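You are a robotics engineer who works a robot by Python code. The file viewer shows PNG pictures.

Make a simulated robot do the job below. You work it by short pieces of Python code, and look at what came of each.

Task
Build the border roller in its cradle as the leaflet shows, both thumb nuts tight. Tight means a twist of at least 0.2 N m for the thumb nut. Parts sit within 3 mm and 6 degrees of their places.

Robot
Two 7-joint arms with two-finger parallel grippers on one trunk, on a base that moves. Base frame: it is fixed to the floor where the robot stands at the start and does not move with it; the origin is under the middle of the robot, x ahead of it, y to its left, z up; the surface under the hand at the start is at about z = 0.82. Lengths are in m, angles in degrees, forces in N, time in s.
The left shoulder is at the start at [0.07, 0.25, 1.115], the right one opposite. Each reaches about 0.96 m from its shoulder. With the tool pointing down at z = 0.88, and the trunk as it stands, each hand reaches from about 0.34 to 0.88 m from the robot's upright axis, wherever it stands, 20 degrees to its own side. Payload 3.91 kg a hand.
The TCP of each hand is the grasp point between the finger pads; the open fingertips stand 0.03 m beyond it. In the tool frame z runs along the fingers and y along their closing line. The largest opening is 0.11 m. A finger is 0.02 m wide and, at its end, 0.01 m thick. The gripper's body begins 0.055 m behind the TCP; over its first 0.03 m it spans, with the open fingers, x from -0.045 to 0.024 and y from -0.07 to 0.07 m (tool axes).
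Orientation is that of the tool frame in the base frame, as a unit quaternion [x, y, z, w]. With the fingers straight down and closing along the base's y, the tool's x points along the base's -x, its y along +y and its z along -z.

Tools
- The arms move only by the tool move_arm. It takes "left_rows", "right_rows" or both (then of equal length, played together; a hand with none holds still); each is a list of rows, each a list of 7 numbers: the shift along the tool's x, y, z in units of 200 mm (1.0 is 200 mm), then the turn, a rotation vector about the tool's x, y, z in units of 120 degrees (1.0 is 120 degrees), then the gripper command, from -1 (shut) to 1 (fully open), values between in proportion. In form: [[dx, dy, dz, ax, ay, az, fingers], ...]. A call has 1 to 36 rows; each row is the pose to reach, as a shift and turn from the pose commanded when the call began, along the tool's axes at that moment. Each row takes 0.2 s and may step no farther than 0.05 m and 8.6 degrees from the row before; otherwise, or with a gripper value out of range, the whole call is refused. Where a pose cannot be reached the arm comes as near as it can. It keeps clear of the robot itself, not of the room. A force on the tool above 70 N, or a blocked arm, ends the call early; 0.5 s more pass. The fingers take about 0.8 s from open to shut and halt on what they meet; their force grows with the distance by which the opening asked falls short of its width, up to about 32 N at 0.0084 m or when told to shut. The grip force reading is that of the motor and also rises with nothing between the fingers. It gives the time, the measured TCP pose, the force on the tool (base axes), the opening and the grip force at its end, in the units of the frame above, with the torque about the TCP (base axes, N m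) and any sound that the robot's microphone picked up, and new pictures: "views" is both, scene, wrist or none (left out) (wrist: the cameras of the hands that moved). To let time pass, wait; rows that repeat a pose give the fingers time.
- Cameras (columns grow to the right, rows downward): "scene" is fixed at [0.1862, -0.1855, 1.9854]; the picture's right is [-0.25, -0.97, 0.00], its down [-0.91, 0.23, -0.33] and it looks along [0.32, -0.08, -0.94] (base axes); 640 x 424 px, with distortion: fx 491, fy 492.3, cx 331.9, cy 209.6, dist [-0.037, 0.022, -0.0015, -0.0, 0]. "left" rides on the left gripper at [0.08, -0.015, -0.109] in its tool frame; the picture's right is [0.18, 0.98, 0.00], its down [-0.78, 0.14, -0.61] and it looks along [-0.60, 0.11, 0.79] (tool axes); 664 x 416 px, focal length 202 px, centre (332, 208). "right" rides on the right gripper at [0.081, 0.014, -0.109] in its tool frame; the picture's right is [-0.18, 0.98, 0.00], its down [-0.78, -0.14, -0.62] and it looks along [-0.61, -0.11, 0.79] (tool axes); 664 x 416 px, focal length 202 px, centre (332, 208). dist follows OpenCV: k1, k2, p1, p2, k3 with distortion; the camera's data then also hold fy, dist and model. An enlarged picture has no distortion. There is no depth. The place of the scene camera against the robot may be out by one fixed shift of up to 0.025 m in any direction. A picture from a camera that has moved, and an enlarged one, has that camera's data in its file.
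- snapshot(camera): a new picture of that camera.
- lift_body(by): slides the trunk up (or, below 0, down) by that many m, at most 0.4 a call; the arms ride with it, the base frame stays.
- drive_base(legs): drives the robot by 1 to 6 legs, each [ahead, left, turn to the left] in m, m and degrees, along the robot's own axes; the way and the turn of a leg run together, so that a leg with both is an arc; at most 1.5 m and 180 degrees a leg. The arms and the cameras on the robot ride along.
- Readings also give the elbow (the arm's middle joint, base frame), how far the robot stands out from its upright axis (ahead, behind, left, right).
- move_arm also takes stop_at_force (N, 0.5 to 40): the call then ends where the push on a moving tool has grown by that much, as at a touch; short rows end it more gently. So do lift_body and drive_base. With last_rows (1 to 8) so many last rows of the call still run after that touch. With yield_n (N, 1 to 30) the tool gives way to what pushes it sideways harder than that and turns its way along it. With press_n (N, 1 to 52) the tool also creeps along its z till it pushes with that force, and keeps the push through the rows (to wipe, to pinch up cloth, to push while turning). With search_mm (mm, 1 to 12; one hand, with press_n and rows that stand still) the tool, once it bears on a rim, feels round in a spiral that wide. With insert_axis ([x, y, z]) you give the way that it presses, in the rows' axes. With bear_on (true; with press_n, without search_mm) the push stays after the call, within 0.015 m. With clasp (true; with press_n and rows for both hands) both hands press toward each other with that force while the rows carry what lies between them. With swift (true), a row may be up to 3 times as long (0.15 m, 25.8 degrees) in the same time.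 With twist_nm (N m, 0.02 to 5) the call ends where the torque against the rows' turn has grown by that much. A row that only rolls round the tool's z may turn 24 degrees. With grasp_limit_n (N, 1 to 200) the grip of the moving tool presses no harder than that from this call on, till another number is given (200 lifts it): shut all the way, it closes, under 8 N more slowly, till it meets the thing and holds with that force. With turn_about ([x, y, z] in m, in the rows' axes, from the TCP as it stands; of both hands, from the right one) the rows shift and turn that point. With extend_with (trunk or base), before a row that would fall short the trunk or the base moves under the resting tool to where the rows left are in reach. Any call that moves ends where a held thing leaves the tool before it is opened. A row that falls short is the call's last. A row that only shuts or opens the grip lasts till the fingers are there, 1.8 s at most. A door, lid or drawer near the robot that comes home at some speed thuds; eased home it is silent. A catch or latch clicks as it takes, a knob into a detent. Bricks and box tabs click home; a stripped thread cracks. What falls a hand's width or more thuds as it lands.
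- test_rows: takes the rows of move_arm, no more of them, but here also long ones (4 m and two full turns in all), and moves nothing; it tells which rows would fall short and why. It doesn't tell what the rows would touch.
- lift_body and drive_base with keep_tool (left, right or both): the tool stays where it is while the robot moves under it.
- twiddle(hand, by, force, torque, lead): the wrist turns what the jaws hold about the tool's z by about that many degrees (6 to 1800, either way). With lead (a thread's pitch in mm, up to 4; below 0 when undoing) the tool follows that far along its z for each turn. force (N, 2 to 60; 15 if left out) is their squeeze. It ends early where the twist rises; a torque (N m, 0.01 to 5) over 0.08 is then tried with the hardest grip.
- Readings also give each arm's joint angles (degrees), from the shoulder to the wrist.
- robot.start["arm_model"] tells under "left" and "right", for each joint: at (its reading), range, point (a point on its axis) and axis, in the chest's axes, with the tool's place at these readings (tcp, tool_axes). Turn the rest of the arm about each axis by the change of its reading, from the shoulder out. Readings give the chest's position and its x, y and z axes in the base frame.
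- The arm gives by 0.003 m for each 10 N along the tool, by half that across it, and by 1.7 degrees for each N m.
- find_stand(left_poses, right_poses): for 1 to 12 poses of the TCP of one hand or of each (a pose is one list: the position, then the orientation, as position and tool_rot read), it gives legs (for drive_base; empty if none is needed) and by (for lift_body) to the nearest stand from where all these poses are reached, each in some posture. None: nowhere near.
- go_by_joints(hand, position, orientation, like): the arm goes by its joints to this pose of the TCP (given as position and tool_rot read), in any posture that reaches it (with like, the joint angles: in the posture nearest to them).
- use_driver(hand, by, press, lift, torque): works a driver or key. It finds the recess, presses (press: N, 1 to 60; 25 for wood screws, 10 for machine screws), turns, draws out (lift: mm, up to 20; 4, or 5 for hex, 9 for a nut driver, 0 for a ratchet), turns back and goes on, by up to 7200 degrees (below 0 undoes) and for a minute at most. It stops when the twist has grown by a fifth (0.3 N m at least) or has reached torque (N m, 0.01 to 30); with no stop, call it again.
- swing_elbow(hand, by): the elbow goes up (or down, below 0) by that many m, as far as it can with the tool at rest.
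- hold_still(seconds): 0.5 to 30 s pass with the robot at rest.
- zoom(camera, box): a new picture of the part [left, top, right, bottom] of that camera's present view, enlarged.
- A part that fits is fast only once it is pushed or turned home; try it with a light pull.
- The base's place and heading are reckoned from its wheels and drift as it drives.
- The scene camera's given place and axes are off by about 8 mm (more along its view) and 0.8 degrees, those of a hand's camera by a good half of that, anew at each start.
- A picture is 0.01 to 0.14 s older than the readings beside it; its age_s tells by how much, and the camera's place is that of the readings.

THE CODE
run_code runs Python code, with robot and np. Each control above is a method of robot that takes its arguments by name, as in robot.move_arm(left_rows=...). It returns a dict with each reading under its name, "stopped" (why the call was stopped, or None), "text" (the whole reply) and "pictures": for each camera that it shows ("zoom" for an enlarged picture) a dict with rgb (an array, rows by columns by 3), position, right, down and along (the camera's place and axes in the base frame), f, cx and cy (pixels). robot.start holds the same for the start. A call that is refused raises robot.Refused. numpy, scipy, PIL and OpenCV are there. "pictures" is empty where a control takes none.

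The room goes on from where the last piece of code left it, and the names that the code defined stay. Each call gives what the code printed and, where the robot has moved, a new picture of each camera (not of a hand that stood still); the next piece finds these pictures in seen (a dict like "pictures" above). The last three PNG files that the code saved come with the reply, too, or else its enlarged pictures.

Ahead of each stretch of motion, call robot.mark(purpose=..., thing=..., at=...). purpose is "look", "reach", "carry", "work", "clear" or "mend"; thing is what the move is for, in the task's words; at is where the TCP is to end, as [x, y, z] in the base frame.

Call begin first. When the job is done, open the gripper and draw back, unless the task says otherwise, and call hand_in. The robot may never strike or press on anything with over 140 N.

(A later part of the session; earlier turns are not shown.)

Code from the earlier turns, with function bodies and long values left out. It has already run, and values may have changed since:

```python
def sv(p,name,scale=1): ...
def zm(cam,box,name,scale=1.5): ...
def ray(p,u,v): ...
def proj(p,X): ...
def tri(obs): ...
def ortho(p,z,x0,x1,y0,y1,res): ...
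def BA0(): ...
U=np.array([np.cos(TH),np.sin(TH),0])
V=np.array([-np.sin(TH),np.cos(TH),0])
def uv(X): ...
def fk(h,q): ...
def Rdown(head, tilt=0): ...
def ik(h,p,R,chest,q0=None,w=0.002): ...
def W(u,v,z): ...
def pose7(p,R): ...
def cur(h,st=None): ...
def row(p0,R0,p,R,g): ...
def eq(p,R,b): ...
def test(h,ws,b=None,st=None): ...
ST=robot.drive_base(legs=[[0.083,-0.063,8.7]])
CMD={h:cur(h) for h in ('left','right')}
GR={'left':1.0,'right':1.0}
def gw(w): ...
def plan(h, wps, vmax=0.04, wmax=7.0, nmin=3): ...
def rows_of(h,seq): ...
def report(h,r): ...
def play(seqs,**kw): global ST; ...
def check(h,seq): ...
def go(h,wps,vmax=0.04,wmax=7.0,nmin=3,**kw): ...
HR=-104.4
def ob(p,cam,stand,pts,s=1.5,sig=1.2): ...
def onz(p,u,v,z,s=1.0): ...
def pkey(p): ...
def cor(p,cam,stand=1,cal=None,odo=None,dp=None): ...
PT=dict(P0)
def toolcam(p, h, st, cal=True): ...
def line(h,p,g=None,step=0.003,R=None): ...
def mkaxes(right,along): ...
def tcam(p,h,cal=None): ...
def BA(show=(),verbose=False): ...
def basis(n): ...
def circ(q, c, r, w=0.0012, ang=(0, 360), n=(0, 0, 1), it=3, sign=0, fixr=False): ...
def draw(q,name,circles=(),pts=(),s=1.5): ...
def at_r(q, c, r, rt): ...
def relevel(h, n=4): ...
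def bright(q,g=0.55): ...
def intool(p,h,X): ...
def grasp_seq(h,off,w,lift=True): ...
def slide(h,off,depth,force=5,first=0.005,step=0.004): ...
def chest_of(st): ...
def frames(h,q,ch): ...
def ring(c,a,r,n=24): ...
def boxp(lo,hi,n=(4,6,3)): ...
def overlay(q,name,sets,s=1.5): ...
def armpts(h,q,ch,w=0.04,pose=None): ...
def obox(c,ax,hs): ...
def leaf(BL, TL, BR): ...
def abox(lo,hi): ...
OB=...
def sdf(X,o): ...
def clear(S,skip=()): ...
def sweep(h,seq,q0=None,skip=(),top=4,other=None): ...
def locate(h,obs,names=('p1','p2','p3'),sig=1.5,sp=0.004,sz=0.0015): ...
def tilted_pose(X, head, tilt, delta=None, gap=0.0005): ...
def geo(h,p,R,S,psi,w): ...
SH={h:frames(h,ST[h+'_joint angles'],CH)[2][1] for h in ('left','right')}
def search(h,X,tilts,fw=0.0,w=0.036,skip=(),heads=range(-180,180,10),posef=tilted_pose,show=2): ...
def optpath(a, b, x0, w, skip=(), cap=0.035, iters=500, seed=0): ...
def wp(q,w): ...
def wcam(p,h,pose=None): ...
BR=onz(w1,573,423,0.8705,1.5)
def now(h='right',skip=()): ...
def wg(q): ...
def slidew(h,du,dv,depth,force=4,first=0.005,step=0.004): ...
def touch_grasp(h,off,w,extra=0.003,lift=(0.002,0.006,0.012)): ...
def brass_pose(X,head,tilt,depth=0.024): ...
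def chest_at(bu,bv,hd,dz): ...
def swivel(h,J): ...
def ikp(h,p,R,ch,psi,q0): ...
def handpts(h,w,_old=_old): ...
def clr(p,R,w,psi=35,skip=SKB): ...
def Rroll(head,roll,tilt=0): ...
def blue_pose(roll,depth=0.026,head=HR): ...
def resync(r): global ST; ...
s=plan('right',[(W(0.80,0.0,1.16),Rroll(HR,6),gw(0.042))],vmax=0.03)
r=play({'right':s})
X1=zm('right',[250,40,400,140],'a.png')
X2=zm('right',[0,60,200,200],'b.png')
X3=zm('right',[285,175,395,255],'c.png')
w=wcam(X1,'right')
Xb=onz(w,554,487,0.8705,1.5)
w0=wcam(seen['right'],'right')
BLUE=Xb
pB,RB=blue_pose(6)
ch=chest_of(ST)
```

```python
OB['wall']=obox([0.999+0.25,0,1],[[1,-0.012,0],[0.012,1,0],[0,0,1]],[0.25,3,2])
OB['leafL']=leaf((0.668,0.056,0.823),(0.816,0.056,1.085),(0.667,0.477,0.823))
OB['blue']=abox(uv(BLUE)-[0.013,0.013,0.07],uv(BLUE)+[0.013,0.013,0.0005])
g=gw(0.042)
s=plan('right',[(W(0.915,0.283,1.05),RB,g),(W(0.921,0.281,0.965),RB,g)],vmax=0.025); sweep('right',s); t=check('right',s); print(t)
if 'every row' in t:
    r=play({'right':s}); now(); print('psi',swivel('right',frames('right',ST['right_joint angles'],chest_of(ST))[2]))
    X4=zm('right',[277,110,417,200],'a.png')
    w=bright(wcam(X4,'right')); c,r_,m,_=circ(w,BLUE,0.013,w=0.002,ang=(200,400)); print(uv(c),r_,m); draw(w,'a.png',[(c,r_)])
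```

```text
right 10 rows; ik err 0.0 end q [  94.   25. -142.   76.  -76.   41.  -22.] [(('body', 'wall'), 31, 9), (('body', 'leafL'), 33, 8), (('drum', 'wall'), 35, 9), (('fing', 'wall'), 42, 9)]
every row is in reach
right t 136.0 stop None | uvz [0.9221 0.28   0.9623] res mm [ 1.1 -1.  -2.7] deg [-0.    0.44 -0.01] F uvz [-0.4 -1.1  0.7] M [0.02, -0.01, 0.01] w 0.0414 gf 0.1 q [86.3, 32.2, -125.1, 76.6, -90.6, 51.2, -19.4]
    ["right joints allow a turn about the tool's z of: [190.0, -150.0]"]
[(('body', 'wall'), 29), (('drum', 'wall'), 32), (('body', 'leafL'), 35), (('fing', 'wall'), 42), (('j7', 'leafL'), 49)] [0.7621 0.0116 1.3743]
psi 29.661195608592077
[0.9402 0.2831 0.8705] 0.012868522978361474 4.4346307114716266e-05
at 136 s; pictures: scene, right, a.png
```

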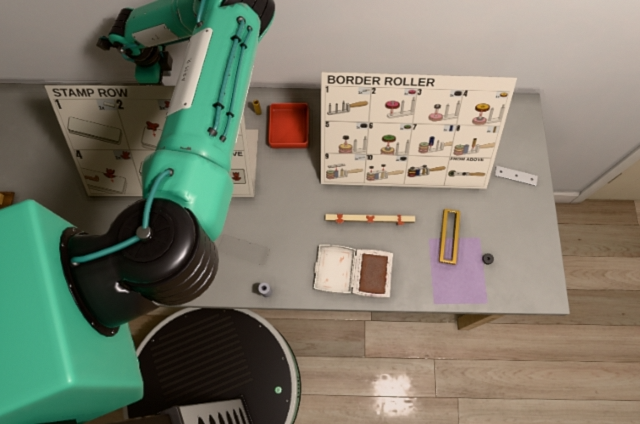

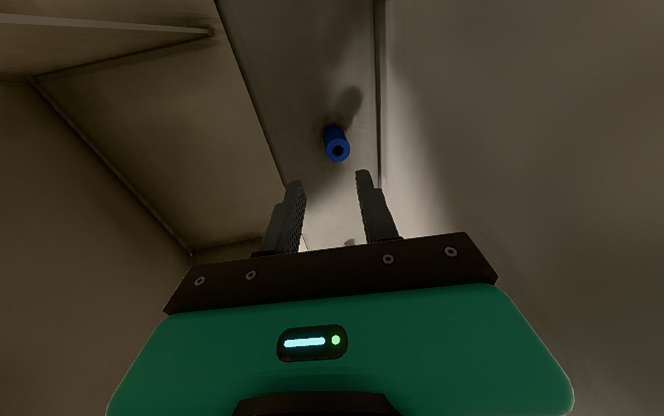

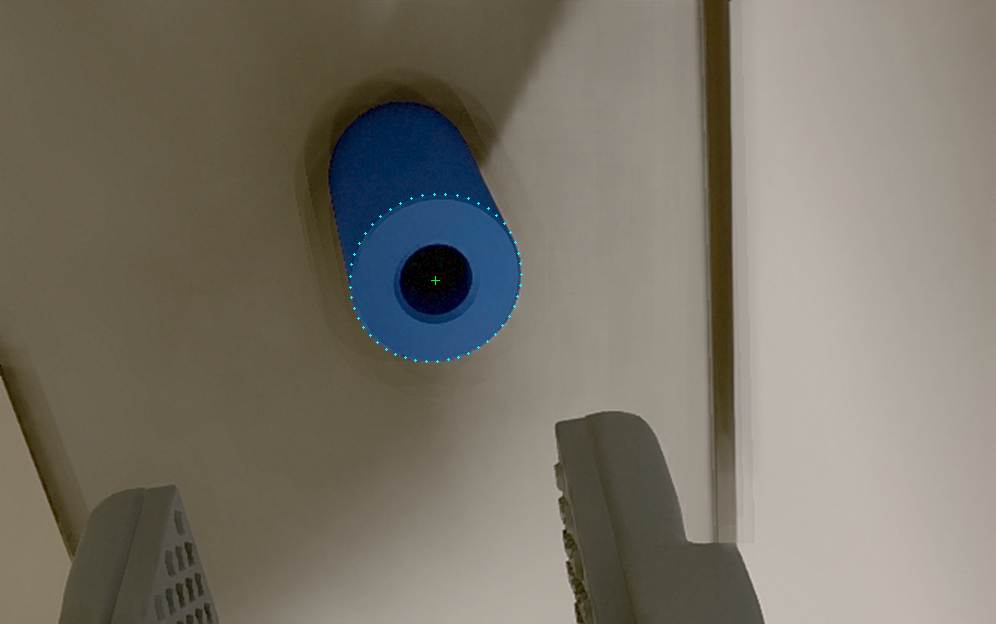

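```python
BLUE=c.copy(); print('edge',uv(onz(w,712,400,0.82,1.5)),uv(onz(w,734,400,0.82,1.5)))
OB['blue']=abox(uv(BLUE)-[0.013,0.013,0.07],uv(BLUE)+[0.013,0.013,0.0005])
ch=chest_of(ST)
for roll,depth in ((6,0.026),(5,0.022),(5,0.020)):
    pB,RB_=blue_pose(roll,depth); o=[]
    for psi in (0,10,20,30):
        q,e,ps=ikp('right',pB,RB_,ch,psi,ST['right_joint angles']); cc=clear(armpts('right',q,ch,0.042,(pB,RB_)),('blue',)); o.append((psi,round(cc[('fore','leafL')]*1000),round(cc[('body','wall')]*1000),round(cc[('drum','wall')]*1000)))
    print(roll,depth,uv(pB),o)
```

```text
edge [0.9944 0.2265 0.82  ] [0.9988 0.2255 0.82  ]
6 0.026 [0.9384 0.2831 0.8744] [(0, 3, 13, 20), (10, 12, 13, 19), (20, 19, 13, 19), (30, 25, 13, 19)]
5 0.022 [0.9385 0.2831 0.8784] [(0, 7, 12, 16), (10, 16, 12, 16), (20, 24, 12, 16), (30, 29, 12, 15)]
5 0.02 [0.9385 0.2831 0.8804] [(0, 8, 12, 17), (10, 17, 12, 16), (20, 25, 12, 16), (30, 30, 12, 16)]
at 136 s; pictures: none, as the robot has not moved
```

```python
pB,RB=blue_pose(5,0.022)
dp=cur('right')[0]-CMD['right'][0]; CMD['right']=(CMD['right'][0]+0.6*dp,CMD['right'][1])
s=plan('right',[(W(0.933,0.283,0.915),RB,g),(pB,RB,g)],vmax=0.02); sweep('right',s,top=6); t=check('right',s); print(t)
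if 'every row' in t:
    r=play({'right':s}); now(skip=('blue',)); print('psi',swivel('right',frames('right',ST['right_joint angles'],chest_of(ST))[2]))
    X5=zm('right',[272,150,392,230],'a.png')
    w=bright(wcam(X5,'right')); c,r_,m,_=circ(w,BLUE,0.013,w=0.003,ang=(200,400),it=4); print(uv(c),r_,m); draw(w,'a.png',[(c,r_)]); P,R=cur('right'); print('in tool',R.T@(c-P))
```

```text
right 6 rows; ik err 0.0 end q [  75.   26. -123.   60.  -87.   47.  -29.] [(('fing', 'blue'), 6, 3), (('body', 'wall'), 12, 5), (('drum', 'wall'), 15, 5), (('fing', 'wall'), 25, 5), (('fore', 'leafL'), 29, 5), (('j7', 'wall'), 33, 5)]
every row is in reach
right t 137.5 stop None | uvz [0.9378 0.2822 0.88  ] res mm [-0.8 -0.9  1.6] deg [-0.24  0.21  0.08] F uvz [ 0.1 -0.8 -0.5] M [0.0, -0.01, 0.0] w 0.0414 gf 0.1 q [76.1, 26.6, -122.9, 61.6, -88.3, 47.2, -27.0]
    ["right joints allow a turn about the tool's z of: [200.0, -140.0]"]
[(('body', 'wall'), 13), (('drum', 'wall'), 17), (('fing', 'wall'), 26), (('fore', 'leafL'), 30), (('j7', 'wall'), 34)] [0.753  0.0458 1.3091]
psi 29.887552781177366
[0.9404 0.282  0.8705] 0.01283750571049747 4.039691127392334e-05
in tool [-0.0002  0.0018  0.0097]
at 138 s; pictures: scene, right, a.png
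```

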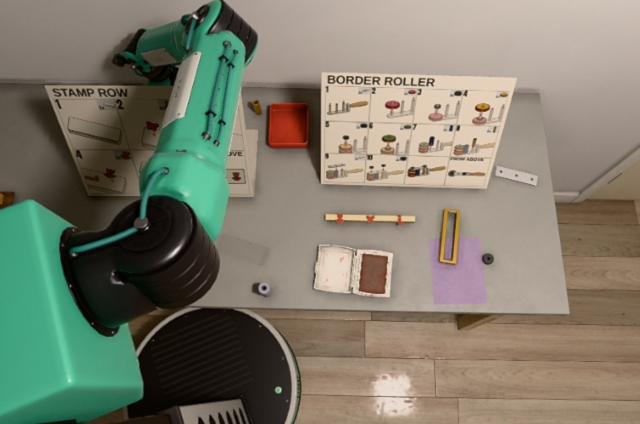

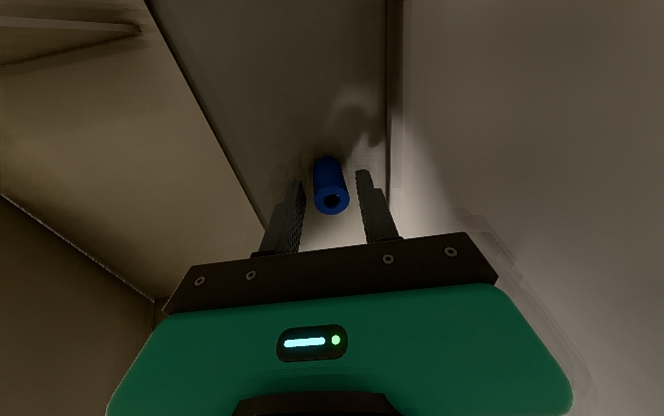

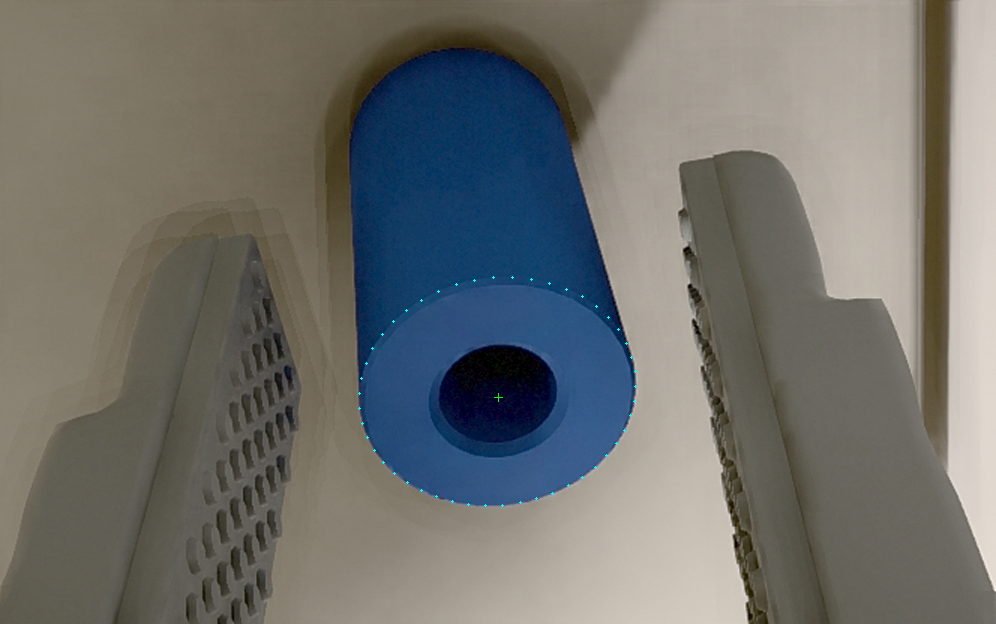

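```python
p0,R=CMD['right']; p=p0-[0,0,0.001]
seq=[(p,R,gw(0.034)),(p,R,gw(0.029)),(p,R,gw(0.024)),(p+[0,0,0.0005],R,gw(0.018)),(p+[0,0,0.0015],R,-1),(p+[0,0,0.002],R,-1),(p+[0,0,0.004],R,-1),(p+[0,0,0.010]-0.001*U,R,-1),(p+[0,0,0.016]-0.002*U,R,-1)]
r=play({'right':seq}); now(skip=('blue',))
X6=zm('right',[272,150,392,230],'a.png')
def cyl(pic,h,z0,L,rad,n0=(0,0,1),c0=None,ang_top=(100,260)):
    e=bright(tcam(pic,h)); n=np.array(n0,float)
    ct,rt,m,_=circ(e,np.array([0,0,z0]) if c0 is None else c0,rad,w=0.002,ang=ang_top,it=4,n=n); 
    ct2=at_r(e,ct,rt,rad)
    cb,rb,mb,_=circ(e,ct+n*L,rad,w=0.002,ang=(-70,70),it=4,n=n,fixr=True)
    print('top',ct,round(rt,5),round(m*1000,3),'bottom',cb,round(mb*1000,3),'axis deg',np.degrees((cb-ct)[:2]/L)); draw(e,'b.png',[(ct,rt,n),(cb,rb,n)]); return ct,cb
ct,cb=cyl(X6,'right',0.0095,0.0495,0.01285)
```

```text
right t 139.8 stop None | uvz [0.9371 0.2838 0.8944] res mm [0.5 0.7 1. ] deg [0.15 0.08 0.09] F uvz [-0.9 -0.3 -0.2] M [-0.03, 0.03, 0.01] w 0.0226 gf 31.5 q [77.6, 27.6, -122.7, 63.8, -88.4, 48.2, -26.4]
    ["right joints allow a turn about the tool's z of: [200.0, -140.0]"]
[(('body', 'wall'), 14), (('drum', 'wall'), 17), (('j7', 'wall'), 34), (('drum', 'leafL'), 36), (('fing', 'wall'), 36)] [0.7579 0.0413 1.3176]
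top [-0.0022 -0.0002  0.0095] 0.01277 0.043 bottom [-0.0009 -0.0001  0.059 ] 0.034 axis deg [1.4706 0.1129]
at 140 s; pictures: scene, right, a.png, b.png
```

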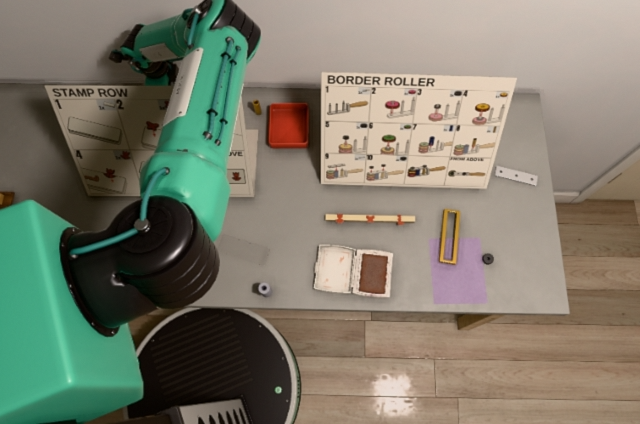

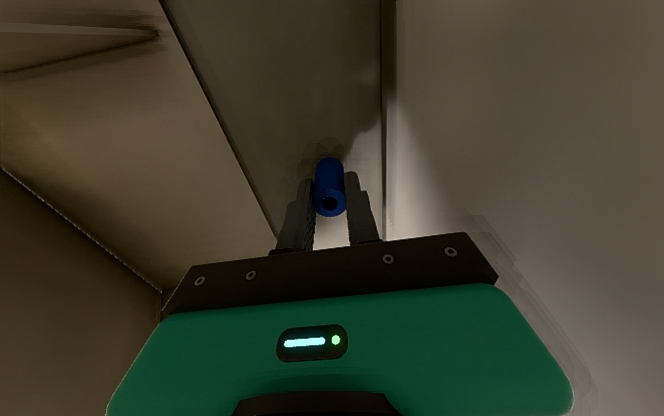

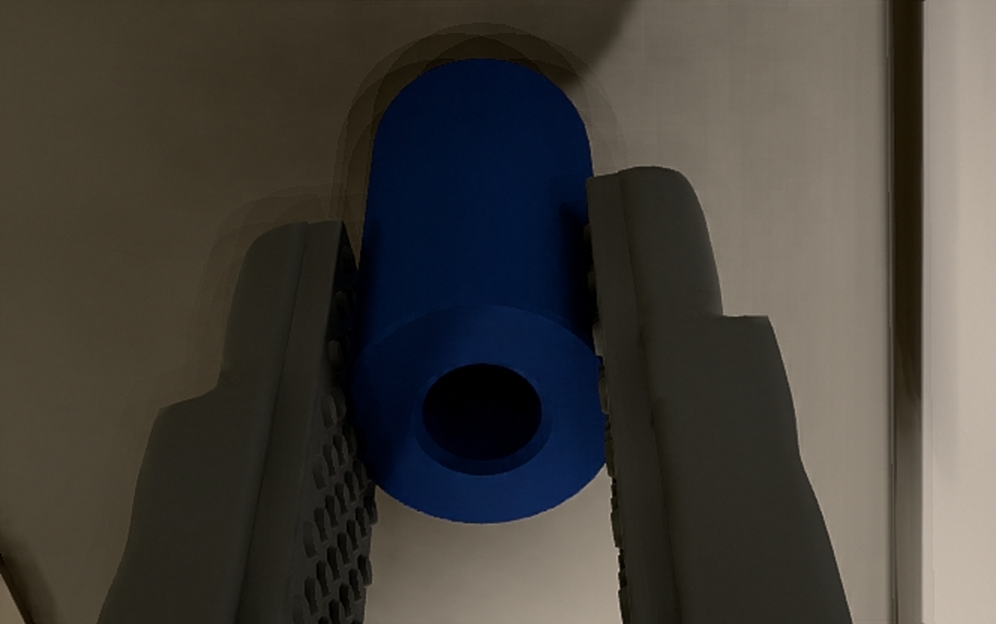

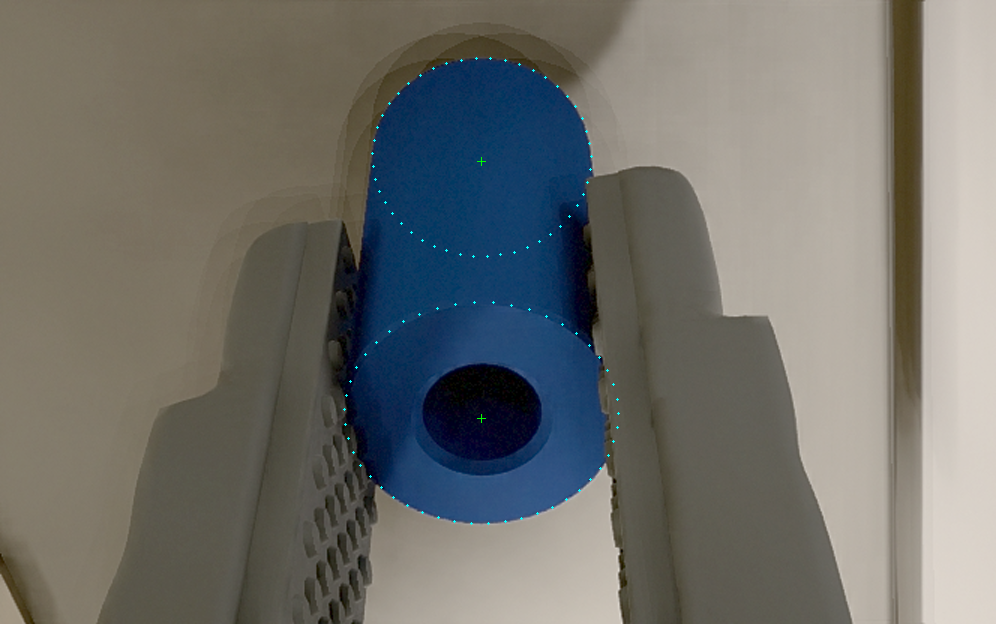

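```python
n5=RB.T@np.array([0,0,-1.]); print(n5)
_=cyl(X5,'right',0.0095,0.0495,0.01285,n0=n5,c0=np.array([-0.0002,0.0018,0.0097]))
s=plan('right',[(W(0.928,0.283,0.935),RB,-1),(W(0.919,0.283,1.02),RB,-1),(W(0.908,0.283,1.10),Rroll(HR,4),-1),(W(0.89,0.285,1.175),Rroll(HR,2),-1)],vmax=0.028)
sweep('right',[(p,R_,gw(0.026)) for p,R_,g in s],skip=('blue',),top=6); t=check('right',s); print(t)
```

```text
[ 0.     -0.0872  0.9962]
top [-0.0001  0.0018  0.0097] 0.01286 0.021 bottom [ 0.0006 -0.0026  0.059 ] 0.041 axis deg [ 0.8663 -5.0183]
right 12 rows; ik err 0.0 end q [ 105.   40. -119.   92.  -80.   70.  -19.] [(('body', 'wall'), 16, 0), (('drum', 'wall'), 18, 0), (('drum', 'leafL'), 33, 1), (('fing', 'wall'), 36, 0), (('j7', 'wall'), 37, 0), (('body', 'leafL'), 37, 5)]
every row is in reach
at 140 s; pictures: scene, b.png
```

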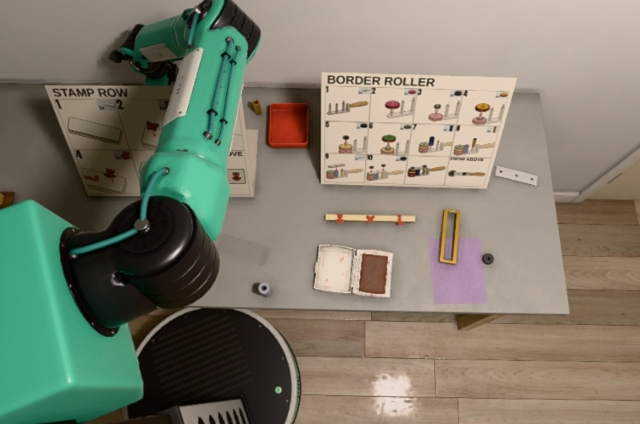

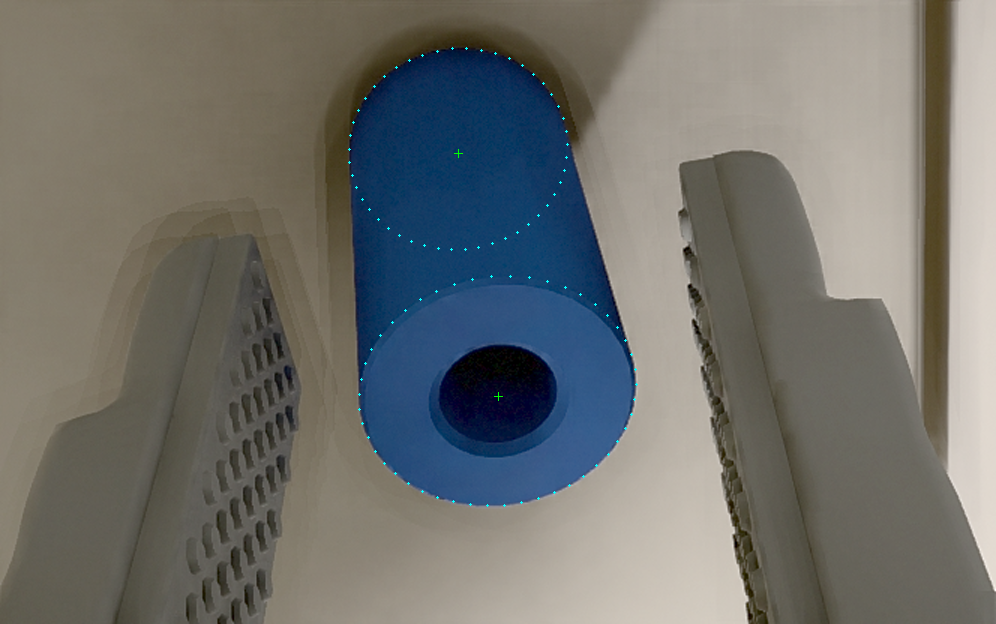

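```python
robot.mark(purpose='carry',thing='blue ink roll',at=[PT['p2s'][0],PT['p2s'][1],0.896])
r=play({'right':s}); OB.pop('blue')
if not r['stopped'] and r['right_width']>0.02:
    resync(robot.drive_base(legs=[[-0.205,-0.222,0.6]]))
    if not ST['stopped']:
        now(); resync(robot.lift_body(by=-0.28,keep_tool='right')); now()
```

```text
right t 142.5 stop None | uvz [0.8915 0.2841 1.1781] res mm [ 1.5 -0.9  3.1] deg [ 0.3  -0.24  0.19] F uvz [-0.9 -0.3 -0.5] M [-0.02, 0.02, -0.03] w 0.0226 gf 31.6 q [107.2, 39.9, -120.3, 93.0, -79.4, 69.7, -18.9]
    ["right joints allow a turn about the tool's z of: [200.0, -150.0]"]
{'stopped': None, 'time_s': 145.2, 'robot x, y, heading': [0.085, -0.0534, 9.1], 'chest position': [0.093, -0.0528, 1.4032], 'trunk travel left (down, up)': [-0.838, 0.102]}
left [0.4546 0.7055 1.2707] [95.4, 65.1, -88.8, 79.6, -88.9, 96.1, -98.6] elbow [0.0897 0.6255 1.4202] psi -4 F [0.8, 0.5, 0.0]
right [ 0.7843 -0.0035  1.1772] [107.2, 39.9, -120.3, 92.9, -79.4, 69.7, -18.9] elbow [ 0.6379 -0.3344  1.4863] psi 23 F [-0.4, -0.4, -0.1]
[(('fing', 'leafL'), 80), (('fing', 'leafR'), 128), (('body', 'leafL'), 152), (('drum', 'wall'), 155), (('body', 'wall'), 160)] [ 0.6379 -0.3344  1.4863]
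{'stopped': None, 'time_s': 150.0, 'robot x, y, heading': [0.0851, -0.0533, 9.1], 'chest position': [0.0911, -0.052, 1.1231], 'trunk travel left (down, up)': [-0.558, 0.382]}
left [0.4549 0.7056 0.9909] [95.2, 65.0, -88.6, 79.5, -89.0, 96.2, -98.7] elbow [0.0877 0.6252 1.1426] psi -4 F [-0.1, 0.1, 0.4]
right [ 0.7862 -0.0019  1.177 ] [126.8, 36.7, -111.0, 81.2, -63.9, 95.6, -26.5] elbow [ 0.5989 -0.3271  1.3183] psi 17 F [0.7, -0.2, 0.3]
[(('fing', 'leafL'), 79), (('fing', 'leafR'), 129), (('body', 'leafL'), 152), (('drum', 'wall'), 155), (('body', 'wall'), 158)] [ 0.5989 -0.3271  1.3183]
at 150 s; pictures: scene, right, left
```

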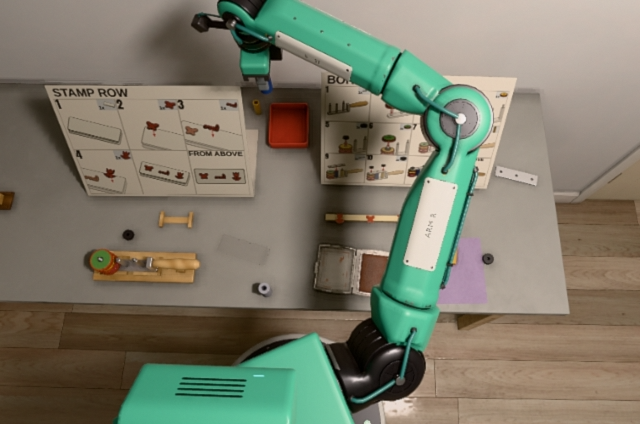

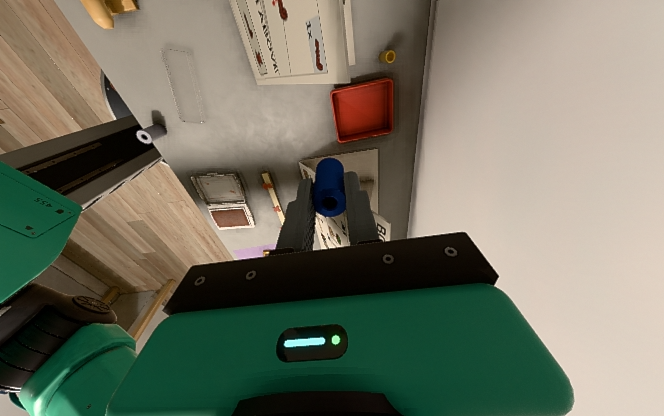

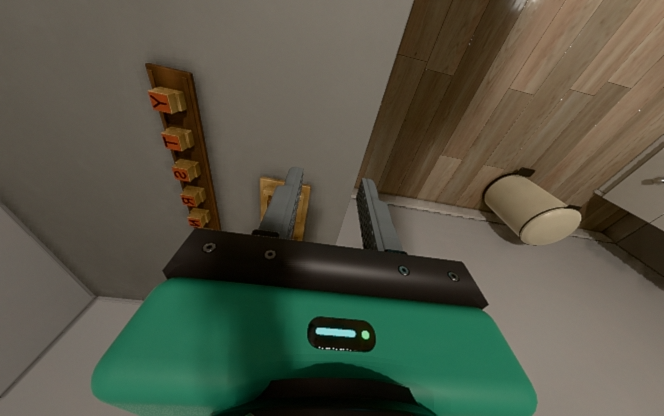

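```python
CH=chest_of(ST); SH['right']=frames('right',ST['right_joint angles'],CH)[2][1]
RT=Rdown(HR,0.6); tgt=np.r_[PT['p2s'][:2],0.910]-RT@np.array([-0.0015,-0.0001,0.060])+0.001*V
s=plan('right',[(W(0.66,0.08,1.12),Rdown(HR),-1),(W(0.51,0.30,1.02),RT,-1),(tgt,RT,-1)],vmax=0.035)
sweep('right',[(p,R_,gw(0.026)) for p,R_,g in s]); t=check('right',s); print(t)
if 'every row' in t:
    r=play({'right':s}); Y1=zm('right',[257,100,407,230],'a.png'); Y2=zm('right',[200,40,480,260],'c.png')
    ct,cb=cyl(Y1,'right',0.0095,0.0505,0.01285)
```

```text
right 17 rows; ik err 0.0 end q [ 112.  -11. -110.   78.  -62.   73.   14.] [(('fing', 'leafL'), 70, 1), (('fing', 'handle'), 76, 16), (('fing', 'ribL'), 111, 5), (('body', 'leafL'), 126, 3)]
every row is in reach
right t 153.8 stop None | uvz [0.4848 0.3467 0.9711] res mm [-2.6 -3.   1.1] deg [-0.02  0.25  0.02] F uvz [-0.6 -0.4 -0.4] M [0.03, 0.04, 0.01] w 0.0226 gf 31.5 q [112.5, -10.4, -109.8, 79.4, -62.4, 72.8, 15.1]
    ["right joints allow a turn about the tool's z of: [130.0, -190.0]"]
top [-0.002  -0.0002  0.0095] 0.01289 0.06 bottom [-0.0015 -0.0001  0.06  ] 0.076 axis deg [0.5513 0.0547]
at 154 s; pictures: scene, right, a.png, c.png, b.png
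```

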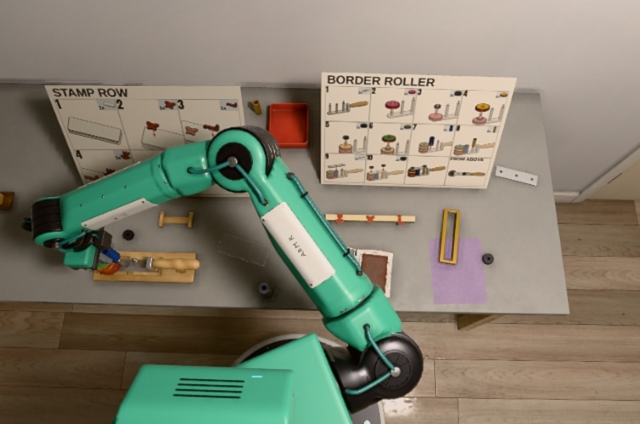

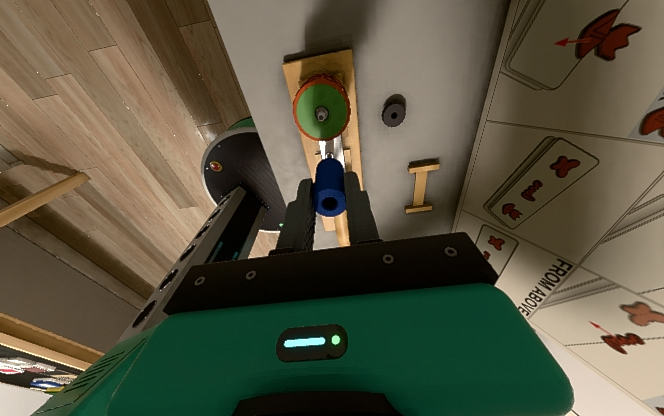

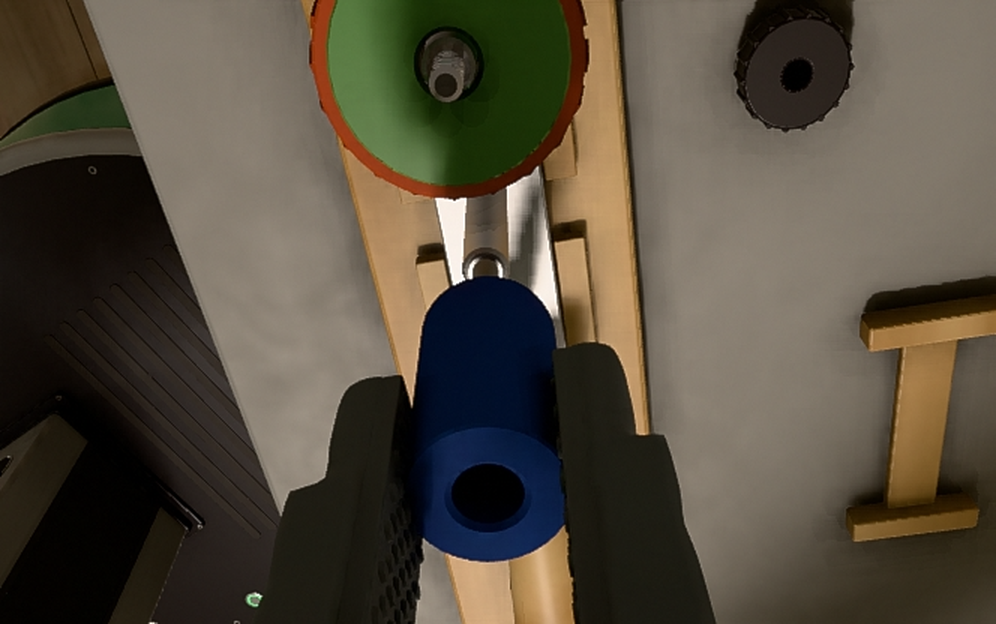

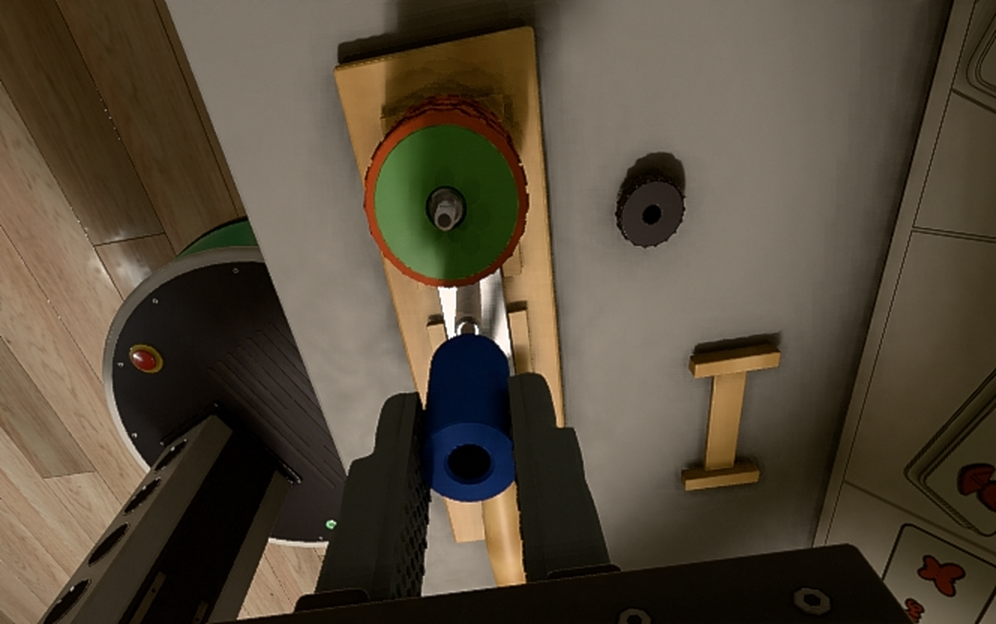

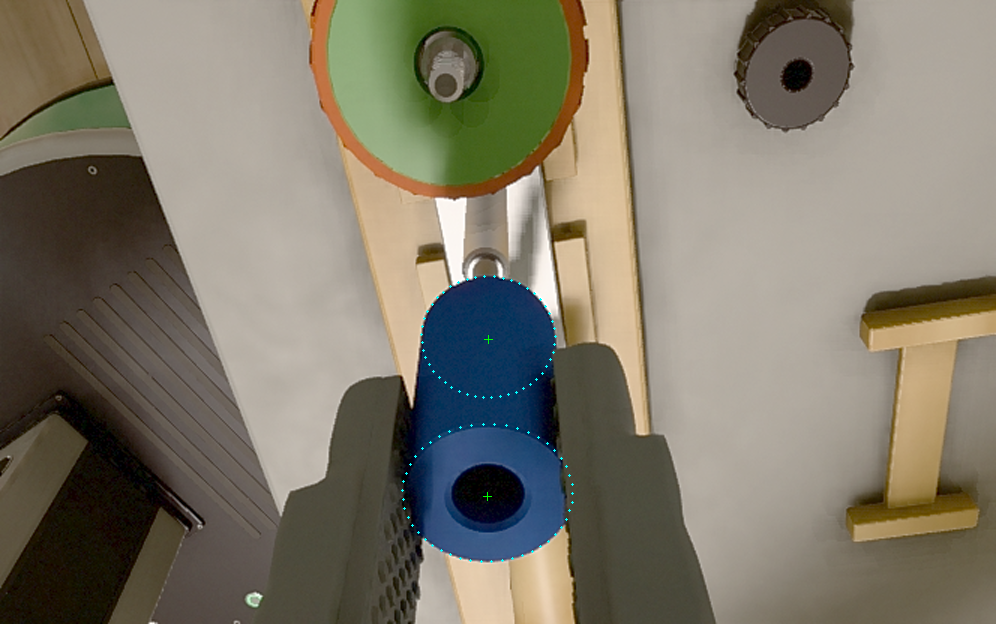

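```python
PT['p2sh']=np.r_[PT['p2s'][:2],0.8872]
o,(P,R)=locate('right',[(Y1,dict(p1s=(445,86),p2sh=(485,269),nutL=(797,75),fB=(417,263),fC=(584,237),fA=(577,176)))],names=('p1s','p2s','p2sh'),sp=0.006)
print('roll axis in world deg',np.degrees(uv(R@((cb-ct)/np.linalg.norm(cb-ct)))[:2]))
d=uv(R@(o['p2s']-cb)); print('to go',d)
```

```text
pose fix mm [ 3.1 -2.4  0. ] deg [0.07 0.14 0.1 ] res [ 0.5  0.9  0.4 -1.5  0.2 -1.1 -0.6  1.3 -0.9  1.  -0.1 -0.5]
{'p1s': array([0.0427, 0.0005, 0.0686]), 'p2s': array([ 0.0031, -0.    ,  0.0768]), 'p2sh': array([0.0032, 0.    , 0.0839])}
roll axis in world deg [-0.3431 -0.1012]
to go [ 0.      0.0044 -0.0169]
at 154 s; pictures: none, as the robot has not moved
```

```python
r=slidew('right',0.0,0.0043,0.079,force=5,first=0.006); Y3=zm('right',[257,100,407,230],'a.png')
P,R=cur('right'); print('bottom',uv(P+R@cb))
```

```text
right t 156.9 stop stopped in row 13 (right hand): the force on the tool changed by as much as was asked; the commanded pose now lies on the row's line, as far along as the tool got | uvz [0.4856 0.3511 0.927 ] res mm [0. 0. 0.] deg [-0.02  0.25  0.02] F uvz [ 0.5 -2.8 -0.5] M [-0.08, 0.03, -0.02] w 0.0226 gf 31.4 q [108.9, -11.9, -112.3, 78.4, -64.9, 70.1, 15.5]
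    ["right joints allow a turn about the tool's z of: [130.0, -190.0]", "stopped in row 13 (right hand): the force on the tool changed by as much as was asked; the commanded pose now lies on the row's line, as far along as the tool got"]
bottom [0.4852 0.3489 0.867 ]
at 157 s; pictures: scene, right, a.png
```

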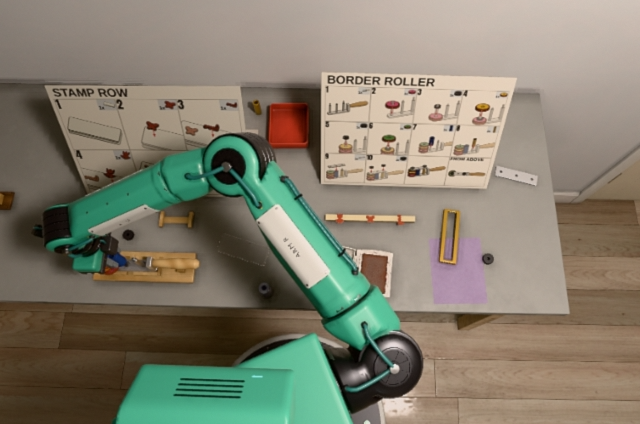

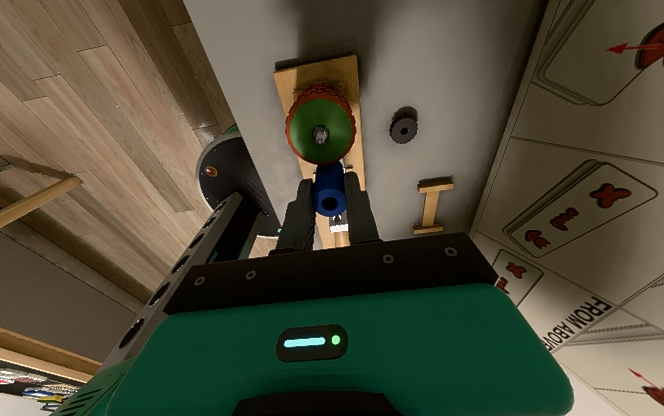

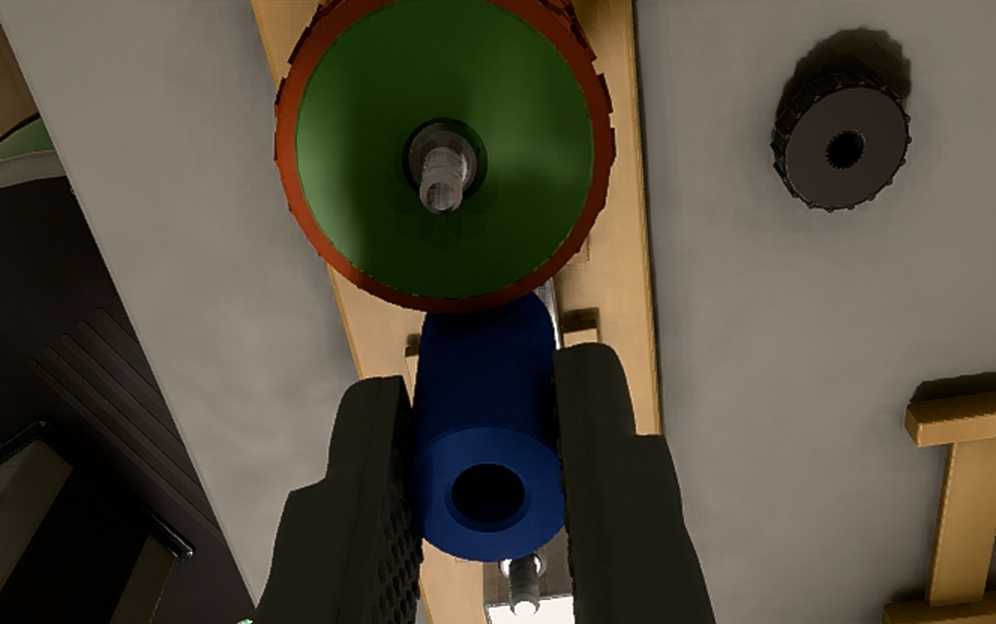

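```python
r=slidew('right',0.0001,-0.0008,0.035,force=6,first=0.001,step=0.003); Y3=zm('right',[257,100,407,230],'a.png')
P,R=cur('right'); print('bottom',uv(P+R@cb))
```

```text
right t 160.3 stop None | uvz [0.4856 0.3497 0.8944] res mm [-0.2 -0.6  2.4] deg [0.14 0.23 0.02] F uvz [-0.3 -0.4  3.3] M [-0.04, -0.03, -0.03] w 0.0226 gf 31.4 q [106.3, -12.5, -114.4, 78.4, -67.0, 67.5, 16.3]
    ["right joints allow a turn about the tool's z of: [130.0, -190.0]"]
bottom [0.4852 0.3477 0.8344]
at 160 s; pictures: scene, right, a.png
```

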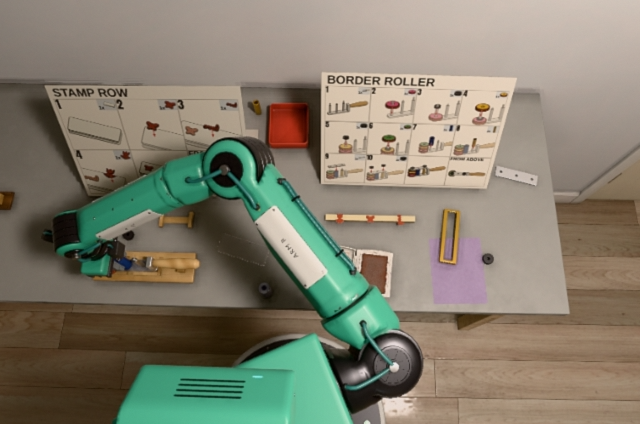

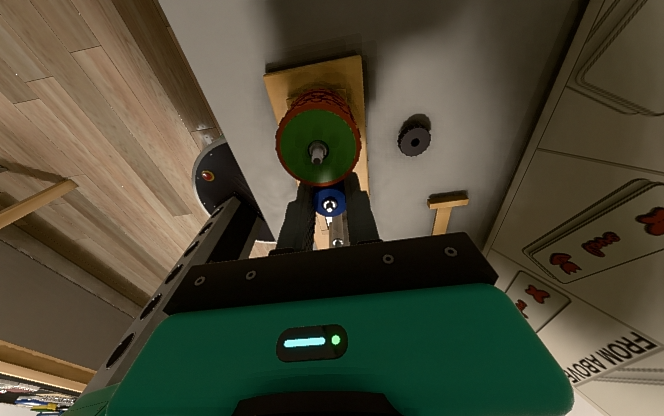

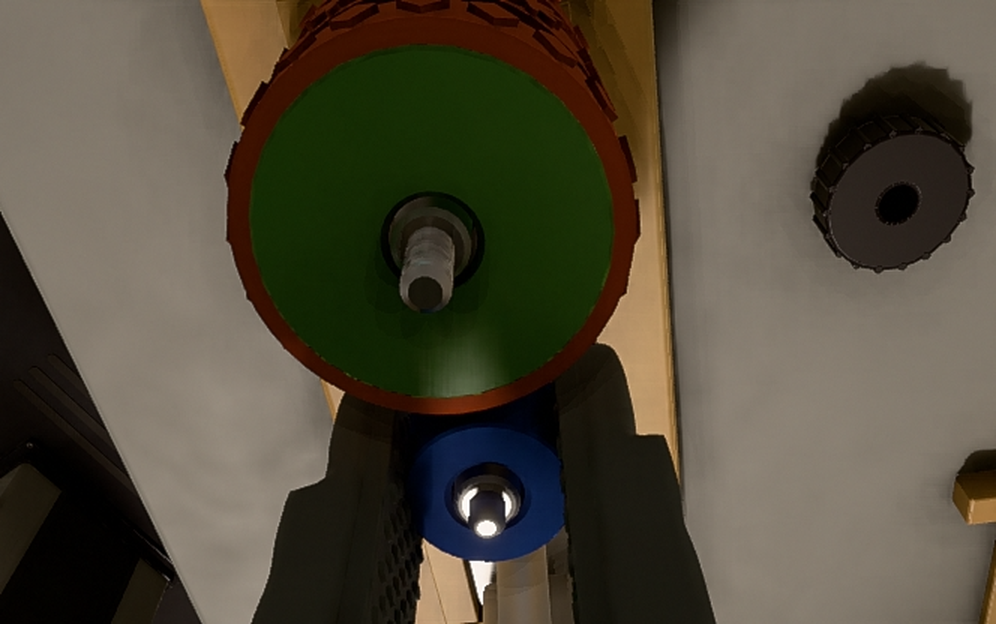

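```python
p0,R=CMD['right']; pr=p0+[0,0,0.0025]; POST2R=cur('right')[0]+R@cb
save=CMD['right']; CMD['right']=(pr,R); GR['right']=gw(0.038); HB=-112
s=[(pr,R,gw(0.038))]*2+plan('right',[(pr+[0,0,0.05],R,gw(0.038)),wp([0.51,0.29,0.985,-106,0],0.036),wp([0.61,0.12,1.05,-110,0],0.032),wp([0.74,0.005,1.07,HB,0],0.03),wp([0.865,-0.015,1.055,HB,0],0.03),wp([0.897,0.005,1.0,HB,0],0.03)],vmax=0.035)
CMD['right']=save
q=sweep('right',s,top=5); t=check('right',s); print(t)
ch=chest_of(ST); pb,Rb=brass_pose(BR,HB,0,0.022)
for psi in (0,10,20,30):
    q_,e,ps=ikp('right',pb,Rb,ch,psi,q); cc=clear(armpts('right',q_,ch,0.03,(pb,Rb)),('brass',)); print(psi,[(k,round(cc[k]*1000)) for k in sorted(cc,key=cc.get)[:4]])
if 'every row' in t:
    robot.mark(purpose='reach',thing='brass tube',at=list(pb))
    r=play({'right':s}); now(); print('psi',swivel('right',frames('right',ST['right_joint angles'],chest_of(ST))[2]))
    Y4=zm('right',[240,30,400,140],'a.png'); zm('scene',[88,232,195,303],'c.png')
```

```text
right 24 rows; ik err 0.0 end q [ 109.   30. -117.   62.  -67.   83.  -33.] [(('body', 'leafL'), 32, 23), (('drum', 'wall'), 42, 23), (('body', 'wall'), 44, 23), (('fing', 'leafL'), 50, 16), (('fing', 'handle'), 50, 0)]
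every row is in reach
0 [(('fore', 'leafL'), 20), (('fing', 'tray'), 24), (('fore', 'leafR'), 24), (('drum', 'wall'), 27)]
10 [(('fore', 'leafL'), 20), (('fing', 'tray'), 24), (('drum', 'wall'), 27), (('body', 'wall'), 28)]
20 [(('fore', 'leafL'), 18), (('fing', 'tray'), 24), (('drum', 'wall'), 27), (('body', 'wall'), 28)]
30 [(('fore', 'leafL'), 17), (('fing', 'tray'), 24), (('drum', 'wall'), 27), (('body', 'wall'), 28)]
right t 165.5 stop None | uvz [0.8978 0.007  1.0025] res mm [0.8 2.  2.5] deg [-0.03  0.25 -0.02] F uvz [-0.6  0.  -0.2] M [0.0, 0.02, 0.01] w 0.0305 gf 0.1 q [108.6, 30.7, -115.9, 62.7, -68.3, 83.5, -31.6]
    ["right joints allow a turn about the tool's z of: [210.0, -140.0]"]
[(('body', 'leafL'), 32), (('drum', 'wall'), 40), (('body', 'wall'), 42), (('cam', 'wall'), 56), (('j7', 'wall'), 59)] [ 0.6434 -0.2711  1.2285]
psi 21.917474022928985
at 165 s; pictures: scene, right, a.png, c.png
```

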